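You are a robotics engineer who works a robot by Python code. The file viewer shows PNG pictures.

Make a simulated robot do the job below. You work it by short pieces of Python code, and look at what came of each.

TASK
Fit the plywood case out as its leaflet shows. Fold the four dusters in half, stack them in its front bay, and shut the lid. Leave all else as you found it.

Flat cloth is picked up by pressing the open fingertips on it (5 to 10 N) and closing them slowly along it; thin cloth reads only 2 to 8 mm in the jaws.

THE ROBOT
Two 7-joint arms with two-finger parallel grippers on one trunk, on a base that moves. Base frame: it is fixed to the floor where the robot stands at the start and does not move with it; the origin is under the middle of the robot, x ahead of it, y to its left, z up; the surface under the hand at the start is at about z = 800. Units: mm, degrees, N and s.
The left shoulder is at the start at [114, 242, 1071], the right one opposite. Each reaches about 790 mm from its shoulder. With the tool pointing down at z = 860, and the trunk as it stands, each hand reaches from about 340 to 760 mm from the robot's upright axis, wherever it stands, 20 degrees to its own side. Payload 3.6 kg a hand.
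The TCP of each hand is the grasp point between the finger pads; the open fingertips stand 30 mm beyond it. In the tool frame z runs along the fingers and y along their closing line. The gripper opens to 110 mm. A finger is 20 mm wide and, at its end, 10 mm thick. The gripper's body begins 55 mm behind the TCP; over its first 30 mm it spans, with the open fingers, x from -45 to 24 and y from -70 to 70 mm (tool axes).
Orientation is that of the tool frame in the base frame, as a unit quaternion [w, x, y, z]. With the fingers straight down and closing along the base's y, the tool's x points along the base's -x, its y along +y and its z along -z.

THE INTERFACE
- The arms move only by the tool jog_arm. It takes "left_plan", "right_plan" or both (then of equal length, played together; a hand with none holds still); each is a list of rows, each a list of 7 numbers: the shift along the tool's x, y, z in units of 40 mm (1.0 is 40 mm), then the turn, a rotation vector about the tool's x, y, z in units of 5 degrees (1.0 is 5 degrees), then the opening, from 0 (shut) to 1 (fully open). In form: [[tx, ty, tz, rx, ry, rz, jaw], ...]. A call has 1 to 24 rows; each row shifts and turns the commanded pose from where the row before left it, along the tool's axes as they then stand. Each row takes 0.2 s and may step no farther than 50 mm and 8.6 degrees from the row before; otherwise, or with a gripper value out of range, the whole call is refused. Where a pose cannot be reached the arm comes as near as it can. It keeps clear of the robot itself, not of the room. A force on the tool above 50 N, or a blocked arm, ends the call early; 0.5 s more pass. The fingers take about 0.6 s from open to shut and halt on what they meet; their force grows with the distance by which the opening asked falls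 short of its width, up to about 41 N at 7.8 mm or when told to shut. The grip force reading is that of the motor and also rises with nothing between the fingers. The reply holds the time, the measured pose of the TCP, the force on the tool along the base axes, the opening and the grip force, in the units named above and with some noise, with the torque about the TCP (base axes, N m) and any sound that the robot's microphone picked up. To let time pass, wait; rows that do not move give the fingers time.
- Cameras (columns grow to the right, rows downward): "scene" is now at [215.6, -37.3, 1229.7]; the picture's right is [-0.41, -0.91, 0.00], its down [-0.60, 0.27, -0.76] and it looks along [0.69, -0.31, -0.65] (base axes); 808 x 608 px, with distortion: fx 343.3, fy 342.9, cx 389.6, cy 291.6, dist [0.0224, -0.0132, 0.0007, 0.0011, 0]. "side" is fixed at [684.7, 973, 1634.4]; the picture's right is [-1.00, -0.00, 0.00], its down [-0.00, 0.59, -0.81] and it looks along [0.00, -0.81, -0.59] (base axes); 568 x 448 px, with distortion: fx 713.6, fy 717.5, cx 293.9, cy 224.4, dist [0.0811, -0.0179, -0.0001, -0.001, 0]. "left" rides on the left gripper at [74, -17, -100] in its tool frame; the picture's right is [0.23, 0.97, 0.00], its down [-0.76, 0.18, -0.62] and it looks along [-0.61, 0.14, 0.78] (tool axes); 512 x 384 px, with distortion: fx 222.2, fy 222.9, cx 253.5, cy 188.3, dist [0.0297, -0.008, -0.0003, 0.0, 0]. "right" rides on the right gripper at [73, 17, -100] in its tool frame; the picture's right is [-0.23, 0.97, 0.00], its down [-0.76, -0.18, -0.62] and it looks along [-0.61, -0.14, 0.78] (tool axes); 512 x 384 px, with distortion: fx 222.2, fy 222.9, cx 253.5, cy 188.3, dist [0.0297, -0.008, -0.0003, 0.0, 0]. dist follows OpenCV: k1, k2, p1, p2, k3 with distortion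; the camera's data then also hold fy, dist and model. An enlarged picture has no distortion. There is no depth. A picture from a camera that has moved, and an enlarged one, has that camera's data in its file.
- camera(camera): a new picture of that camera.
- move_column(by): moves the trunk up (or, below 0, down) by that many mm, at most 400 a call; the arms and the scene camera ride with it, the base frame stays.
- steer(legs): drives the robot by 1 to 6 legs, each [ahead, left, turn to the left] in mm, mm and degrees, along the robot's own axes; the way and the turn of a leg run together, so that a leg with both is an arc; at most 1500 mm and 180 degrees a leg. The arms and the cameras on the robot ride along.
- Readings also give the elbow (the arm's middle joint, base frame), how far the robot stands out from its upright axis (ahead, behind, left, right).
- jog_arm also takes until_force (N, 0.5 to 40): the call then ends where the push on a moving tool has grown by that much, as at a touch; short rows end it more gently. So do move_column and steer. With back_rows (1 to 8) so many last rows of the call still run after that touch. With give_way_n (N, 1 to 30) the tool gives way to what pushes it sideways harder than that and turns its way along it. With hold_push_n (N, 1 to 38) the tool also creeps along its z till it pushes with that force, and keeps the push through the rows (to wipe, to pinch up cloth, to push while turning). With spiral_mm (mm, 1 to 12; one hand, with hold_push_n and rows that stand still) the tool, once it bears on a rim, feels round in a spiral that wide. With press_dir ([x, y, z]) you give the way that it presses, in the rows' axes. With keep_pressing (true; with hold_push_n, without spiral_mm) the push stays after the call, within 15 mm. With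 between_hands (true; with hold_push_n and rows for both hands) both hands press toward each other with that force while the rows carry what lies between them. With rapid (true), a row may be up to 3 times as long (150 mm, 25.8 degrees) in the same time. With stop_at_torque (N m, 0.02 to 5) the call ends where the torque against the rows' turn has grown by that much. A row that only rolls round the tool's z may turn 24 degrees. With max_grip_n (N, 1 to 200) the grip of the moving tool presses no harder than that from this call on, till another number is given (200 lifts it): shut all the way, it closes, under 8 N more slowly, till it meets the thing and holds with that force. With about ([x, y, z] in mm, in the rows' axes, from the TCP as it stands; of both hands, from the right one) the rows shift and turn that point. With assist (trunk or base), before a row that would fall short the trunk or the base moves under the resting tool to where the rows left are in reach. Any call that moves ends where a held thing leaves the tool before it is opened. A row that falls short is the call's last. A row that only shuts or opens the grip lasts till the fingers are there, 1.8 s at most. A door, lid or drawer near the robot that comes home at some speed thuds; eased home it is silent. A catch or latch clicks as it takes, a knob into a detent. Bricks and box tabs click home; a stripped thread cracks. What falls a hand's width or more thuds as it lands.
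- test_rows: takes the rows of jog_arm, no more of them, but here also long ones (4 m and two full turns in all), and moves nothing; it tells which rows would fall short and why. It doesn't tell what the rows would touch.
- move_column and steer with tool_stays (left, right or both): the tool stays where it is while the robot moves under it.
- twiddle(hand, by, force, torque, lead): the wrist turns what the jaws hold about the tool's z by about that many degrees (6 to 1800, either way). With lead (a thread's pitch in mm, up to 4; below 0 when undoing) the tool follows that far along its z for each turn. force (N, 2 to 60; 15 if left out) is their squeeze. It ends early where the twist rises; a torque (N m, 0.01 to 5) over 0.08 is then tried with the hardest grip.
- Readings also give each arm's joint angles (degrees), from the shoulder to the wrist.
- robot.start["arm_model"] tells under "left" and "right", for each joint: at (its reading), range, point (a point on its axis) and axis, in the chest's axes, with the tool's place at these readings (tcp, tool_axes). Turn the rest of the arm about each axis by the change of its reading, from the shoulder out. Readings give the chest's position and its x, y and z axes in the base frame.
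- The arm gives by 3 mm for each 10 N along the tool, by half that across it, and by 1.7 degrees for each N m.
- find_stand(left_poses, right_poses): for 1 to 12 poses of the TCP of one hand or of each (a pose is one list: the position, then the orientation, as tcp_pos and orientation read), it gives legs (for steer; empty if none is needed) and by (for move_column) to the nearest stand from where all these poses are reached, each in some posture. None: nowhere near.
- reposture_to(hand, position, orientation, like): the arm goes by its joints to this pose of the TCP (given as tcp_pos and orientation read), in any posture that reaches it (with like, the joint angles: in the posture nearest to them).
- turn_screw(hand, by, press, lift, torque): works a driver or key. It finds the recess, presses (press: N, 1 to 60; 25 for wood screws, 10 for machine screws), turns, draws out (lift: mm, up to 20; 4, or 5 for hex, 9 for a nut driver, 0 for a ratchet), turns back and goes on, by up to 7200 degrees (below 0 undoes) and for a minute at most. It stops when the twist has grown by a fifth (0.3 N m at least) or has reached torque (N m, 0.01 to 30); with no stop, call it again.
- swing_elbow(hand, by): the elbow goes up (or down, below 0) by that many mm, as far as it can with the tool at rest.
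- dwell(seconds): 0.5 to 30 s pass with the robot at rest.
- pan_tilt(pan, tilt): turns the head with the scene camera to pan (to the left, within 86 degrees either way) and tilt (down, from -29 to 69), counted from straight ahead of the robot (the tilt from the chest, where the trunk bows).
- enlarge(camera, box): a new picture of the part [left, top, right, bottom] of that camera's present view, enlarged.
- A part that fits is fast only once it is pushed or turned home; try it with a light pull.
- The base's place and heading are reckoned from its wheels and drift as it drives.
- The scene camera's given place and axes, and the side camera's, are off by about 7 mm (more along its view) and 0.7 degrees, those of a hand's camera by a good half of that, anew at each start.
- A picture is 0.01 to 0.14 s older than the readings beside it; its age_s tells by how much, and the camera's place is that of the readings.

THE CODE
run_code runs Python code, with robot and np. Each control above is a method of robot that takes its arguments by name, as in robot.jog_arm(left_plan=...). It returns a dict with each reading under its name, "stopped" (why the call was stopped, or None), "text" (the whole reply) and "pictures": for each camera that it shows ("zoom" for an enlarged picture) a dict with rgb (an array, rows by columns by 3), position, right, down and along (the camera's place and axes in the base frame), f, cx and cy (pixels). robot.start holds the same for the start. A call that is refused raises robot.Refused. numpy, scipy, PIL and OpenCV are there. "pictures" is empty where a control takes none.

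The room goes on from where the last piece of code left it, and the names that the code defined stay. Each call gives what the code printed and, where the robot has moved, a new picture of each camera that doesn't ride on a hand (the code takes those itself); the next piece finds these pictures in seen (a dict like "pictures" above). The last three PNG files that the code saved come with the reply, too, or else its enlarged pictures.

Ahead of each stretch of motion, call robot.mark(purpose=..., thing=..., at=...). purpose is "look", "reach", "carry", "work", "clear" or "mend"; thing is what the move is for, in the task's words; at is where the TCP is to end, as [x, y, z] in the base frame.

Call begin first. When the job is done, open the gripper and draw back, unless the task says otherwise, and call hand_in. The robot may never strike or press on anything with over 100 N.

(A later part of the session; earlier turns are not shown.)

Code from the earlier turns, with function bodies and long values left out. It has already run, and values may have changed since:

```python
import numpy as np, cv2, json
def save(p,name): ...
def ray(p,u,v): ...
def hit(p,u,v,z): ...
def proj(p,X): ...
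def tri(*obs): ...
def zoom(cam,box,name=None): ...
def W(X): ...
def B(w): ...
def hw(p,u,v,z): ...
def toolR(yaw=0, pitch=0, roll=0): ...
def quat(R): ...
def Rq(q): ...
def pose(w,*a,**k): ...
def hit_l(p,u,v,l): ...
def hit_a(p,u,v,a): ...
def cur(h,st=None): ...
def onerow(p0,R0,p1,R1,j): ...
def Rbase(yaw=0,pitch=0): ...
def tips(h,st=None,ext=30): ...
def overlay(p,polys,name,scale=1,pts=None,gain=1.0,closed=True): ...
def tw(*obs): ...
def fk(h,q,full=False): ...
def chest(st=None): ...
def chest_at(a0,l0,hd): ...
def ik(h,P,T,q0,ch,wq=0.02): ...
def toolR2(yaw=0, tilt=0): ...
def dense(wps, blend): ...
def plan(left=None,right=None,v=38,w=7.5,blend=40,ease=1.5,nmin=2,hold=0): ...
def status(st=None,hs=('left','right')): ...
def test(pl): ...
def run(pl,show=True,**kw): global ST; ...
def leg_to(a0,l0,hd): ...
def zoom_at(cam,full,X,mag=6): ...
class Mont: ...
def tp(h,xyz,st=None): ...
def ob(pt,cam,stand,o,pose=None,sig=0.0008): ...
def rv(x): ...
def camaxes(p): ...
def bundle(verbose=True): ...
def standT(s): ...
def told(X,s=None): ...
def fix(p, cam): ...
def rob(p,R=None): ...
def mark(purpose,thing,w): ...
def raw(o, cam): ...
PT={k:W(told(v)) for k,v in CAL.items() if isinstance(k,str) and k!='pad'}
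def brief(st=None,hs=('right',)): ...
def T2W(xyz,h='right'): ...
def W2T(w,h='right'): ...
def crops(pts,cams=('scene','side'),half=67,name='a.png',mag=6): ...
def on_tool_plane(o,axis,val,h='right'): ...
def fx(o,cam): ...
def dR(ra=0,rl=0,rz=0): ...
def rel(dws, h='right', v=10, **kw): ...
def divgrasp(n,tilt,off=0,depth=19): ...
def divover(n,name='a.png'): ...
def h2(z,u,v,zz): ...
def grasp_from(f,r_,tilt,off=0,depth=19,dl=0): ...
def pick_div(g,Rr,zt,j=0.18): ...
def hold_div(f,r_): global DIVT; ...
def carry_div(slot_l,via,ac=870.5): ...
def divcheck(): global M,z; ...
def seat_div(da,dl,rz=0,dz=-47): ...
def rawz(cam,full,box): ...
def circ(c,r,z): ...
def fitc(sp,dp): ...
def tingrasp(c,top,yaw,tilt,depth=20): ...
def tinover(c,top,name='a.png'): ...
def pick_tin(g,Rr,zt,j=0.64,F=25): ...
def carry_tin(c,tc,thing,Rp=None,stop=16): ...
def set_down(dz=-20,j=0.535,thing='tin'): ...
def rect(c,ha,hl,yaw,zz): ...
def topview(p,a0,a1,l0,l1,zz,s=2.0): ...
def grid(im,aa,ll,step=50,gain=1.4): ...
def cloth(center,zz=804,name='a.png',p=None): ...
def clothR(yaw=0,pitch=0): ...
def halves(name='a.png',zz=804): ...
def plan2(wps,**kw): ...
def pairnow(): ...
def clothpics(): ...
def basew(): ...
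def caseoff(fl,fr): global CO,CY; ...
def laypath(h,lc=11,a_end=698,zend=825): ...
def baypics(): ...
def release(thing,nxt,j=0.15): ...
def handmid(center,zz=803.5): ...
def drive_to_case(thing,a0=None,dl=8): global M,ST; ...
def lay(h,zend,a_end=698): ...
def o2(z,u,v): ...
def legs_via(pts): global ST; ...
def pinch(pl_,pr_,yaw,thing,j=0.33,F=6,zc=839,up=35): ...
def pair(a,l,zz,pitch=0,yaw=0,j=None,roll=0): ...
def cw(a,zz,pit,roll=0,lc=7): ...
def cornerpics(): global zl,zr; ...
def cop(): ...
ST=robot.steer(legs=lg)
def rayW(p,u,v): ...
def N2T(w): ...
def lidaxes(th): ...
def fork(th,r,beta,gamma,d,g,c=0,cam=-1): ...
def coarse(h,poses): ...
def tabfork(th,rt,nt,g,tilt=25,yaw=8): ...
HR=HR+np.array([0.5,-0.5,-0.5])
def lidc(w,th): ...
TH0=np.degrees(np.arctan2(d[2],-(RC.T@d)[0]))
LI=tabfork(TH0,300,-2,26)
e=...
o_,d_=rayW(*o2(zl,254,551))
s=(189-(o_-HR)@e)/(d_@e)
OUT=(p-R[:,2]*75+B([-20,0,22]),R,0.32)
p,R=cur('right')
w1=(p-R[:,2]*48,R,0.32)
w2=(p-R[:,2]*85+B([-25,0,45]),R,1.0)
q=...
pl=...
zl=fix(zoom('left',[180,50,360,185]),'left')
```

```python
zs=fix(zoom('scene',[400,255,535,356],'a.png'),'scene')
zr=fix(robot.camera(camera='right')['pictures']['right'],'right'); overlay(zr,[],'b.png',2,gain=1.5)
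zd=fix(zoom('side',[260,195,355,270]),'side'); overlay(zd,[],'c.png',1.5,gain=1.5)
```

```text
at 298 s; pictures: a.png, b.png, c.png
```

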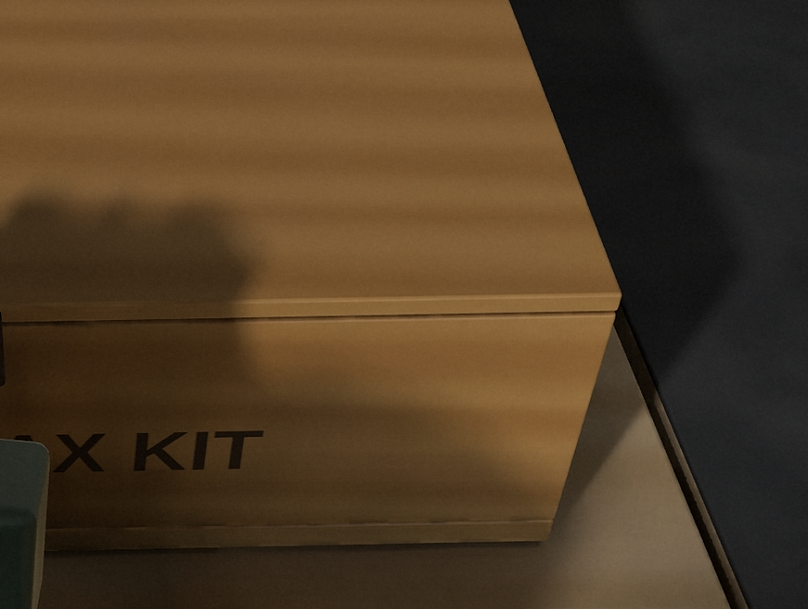

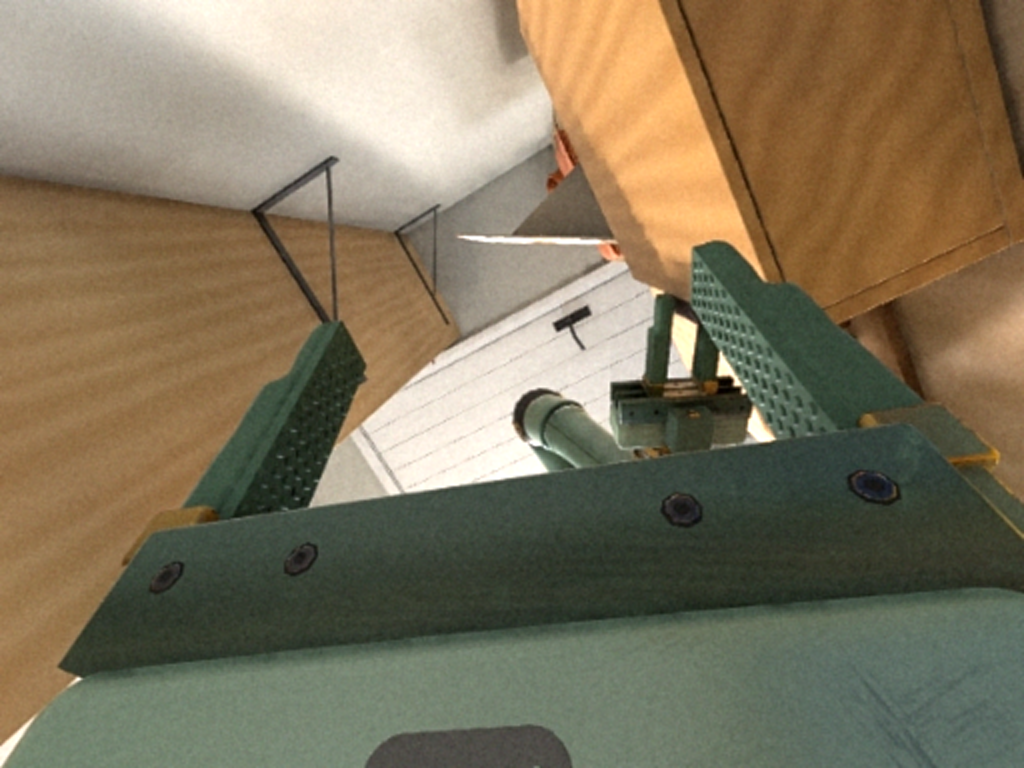

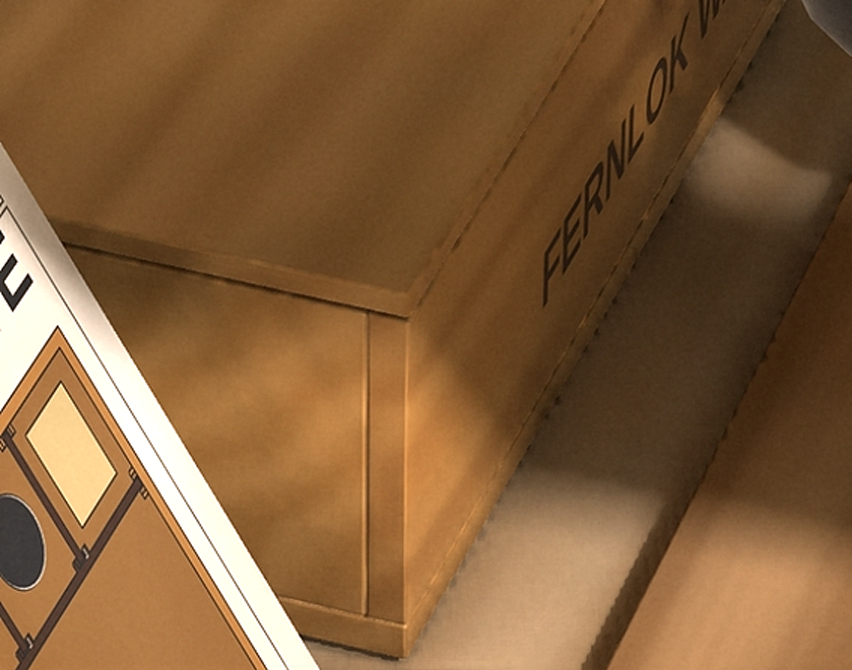

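```python
p,R=cur('left')
w1=(p-R[:,2]*32,R,0.4); w2=(p-R[:,2]*70+B([-5,45,55]),R,1.0)
mark('clear','lid',W(w2[0]))
pl=plan(left=[w1,w2],v=22,blend=10,ease=2,hold=1)
if test(pl): run(pl)
status()
M=crops({'FL':np.array(PT['FL'])+CO,'FR':np.array(PT['FR'])+CO},cams=('scene',),half=135)
zz=zoom('scene',[0,130,540,535],'b.png')
```

```text
9 rows: every row is in reach
>> ["left joints allow a turn about the tool's z of: [260.0, -200.0]"]
left W [538.3  89.4 987.4] z [0.899, -0.112, -0.424] y [0.42, -0.054, 0.906] F [0.6 1.6 0.7] M [-0.08, 0.12, -0.2] gap 110.0 grip 0.1 q [123.0, 25.0, -107.0, 143.0, 74.0, -120.0, 65.0] elbow [ 455.  372. 1156.]
t 299.8 base W [59.6 19.3] 0.1 chest [ 155.3   21.1 1078.8] stopped None
left joints allow a turn about the tool's z of [260.0, -200.0]
left W [538.3  89.4 987.4] z [0.899, -0.112, -0.424] y [0.42, -0.054, 0.906] F [0.6 1.6 0.7] M [-0.08, 0.12, -0.2] gap 110.0 grip 0.1 q [123.0, 25.0, -107.0, 143.0, 74.0, -120.0, 65.0] elbow [ 455.  372. 1156.]
right W [ 704.9 -227.5  991.9] z [0.346, 0.932, -0.112] y [-0.292, -0.006, -0.956] F [ 0.4 -0.4 -0.5] M [0.1, -0.01, 0.12] gap 110.0 grip 0.1 q [58.0, 35.0, -10.0, 78.0, 136.0, -88.0, -108.0] elbow [ 371. -394.  903.]
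t 299.8 base W [59.6 19.3] 0.1 chest [ 155.3   21.1 1078.8] stopped None
left joints allow a turn about the tool's z of [260.0, -200.0]
at 300 s; pictures: scene, side, a.png, b.png
```

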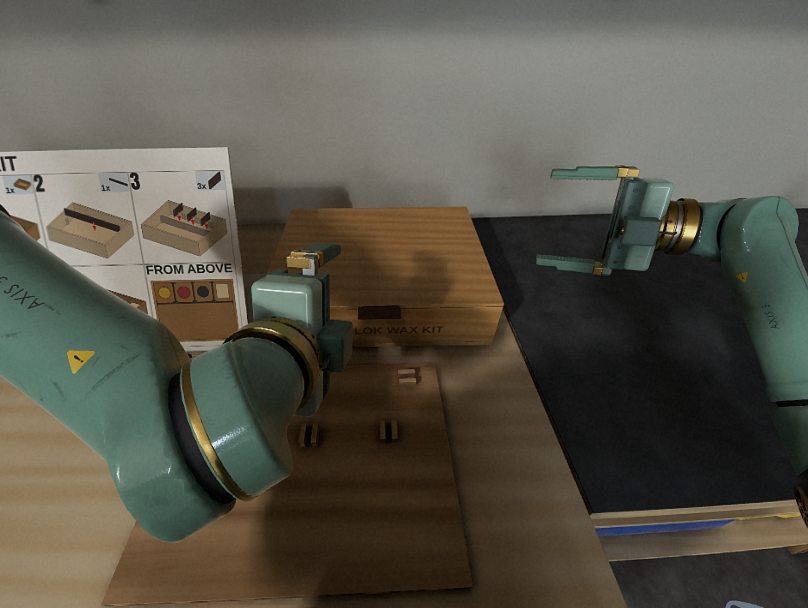

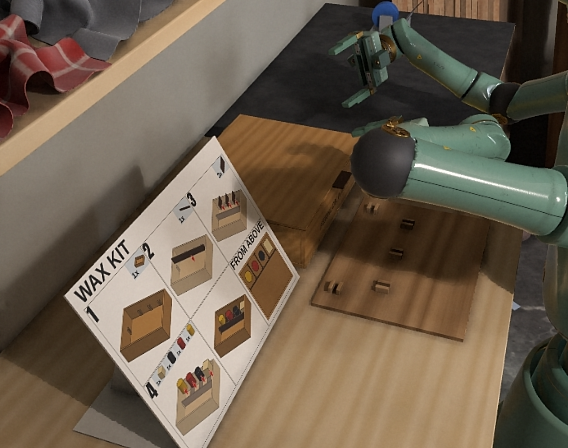

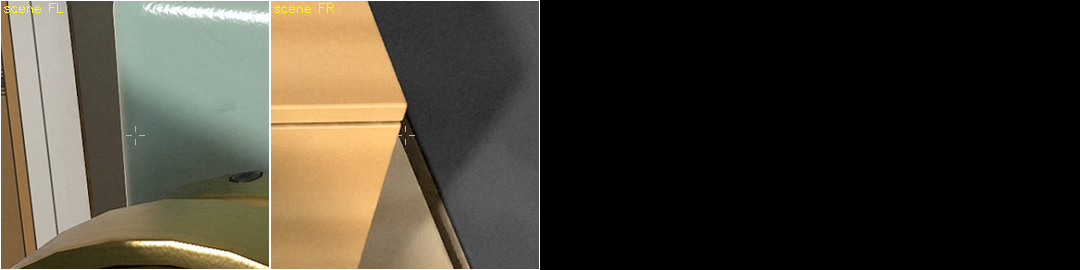

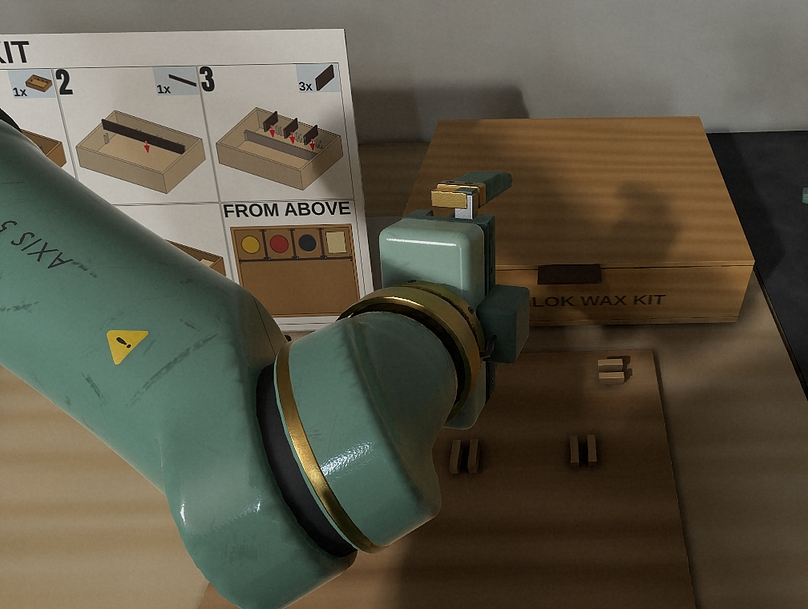

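Request:
hand_in()

```text
Handed in.
```

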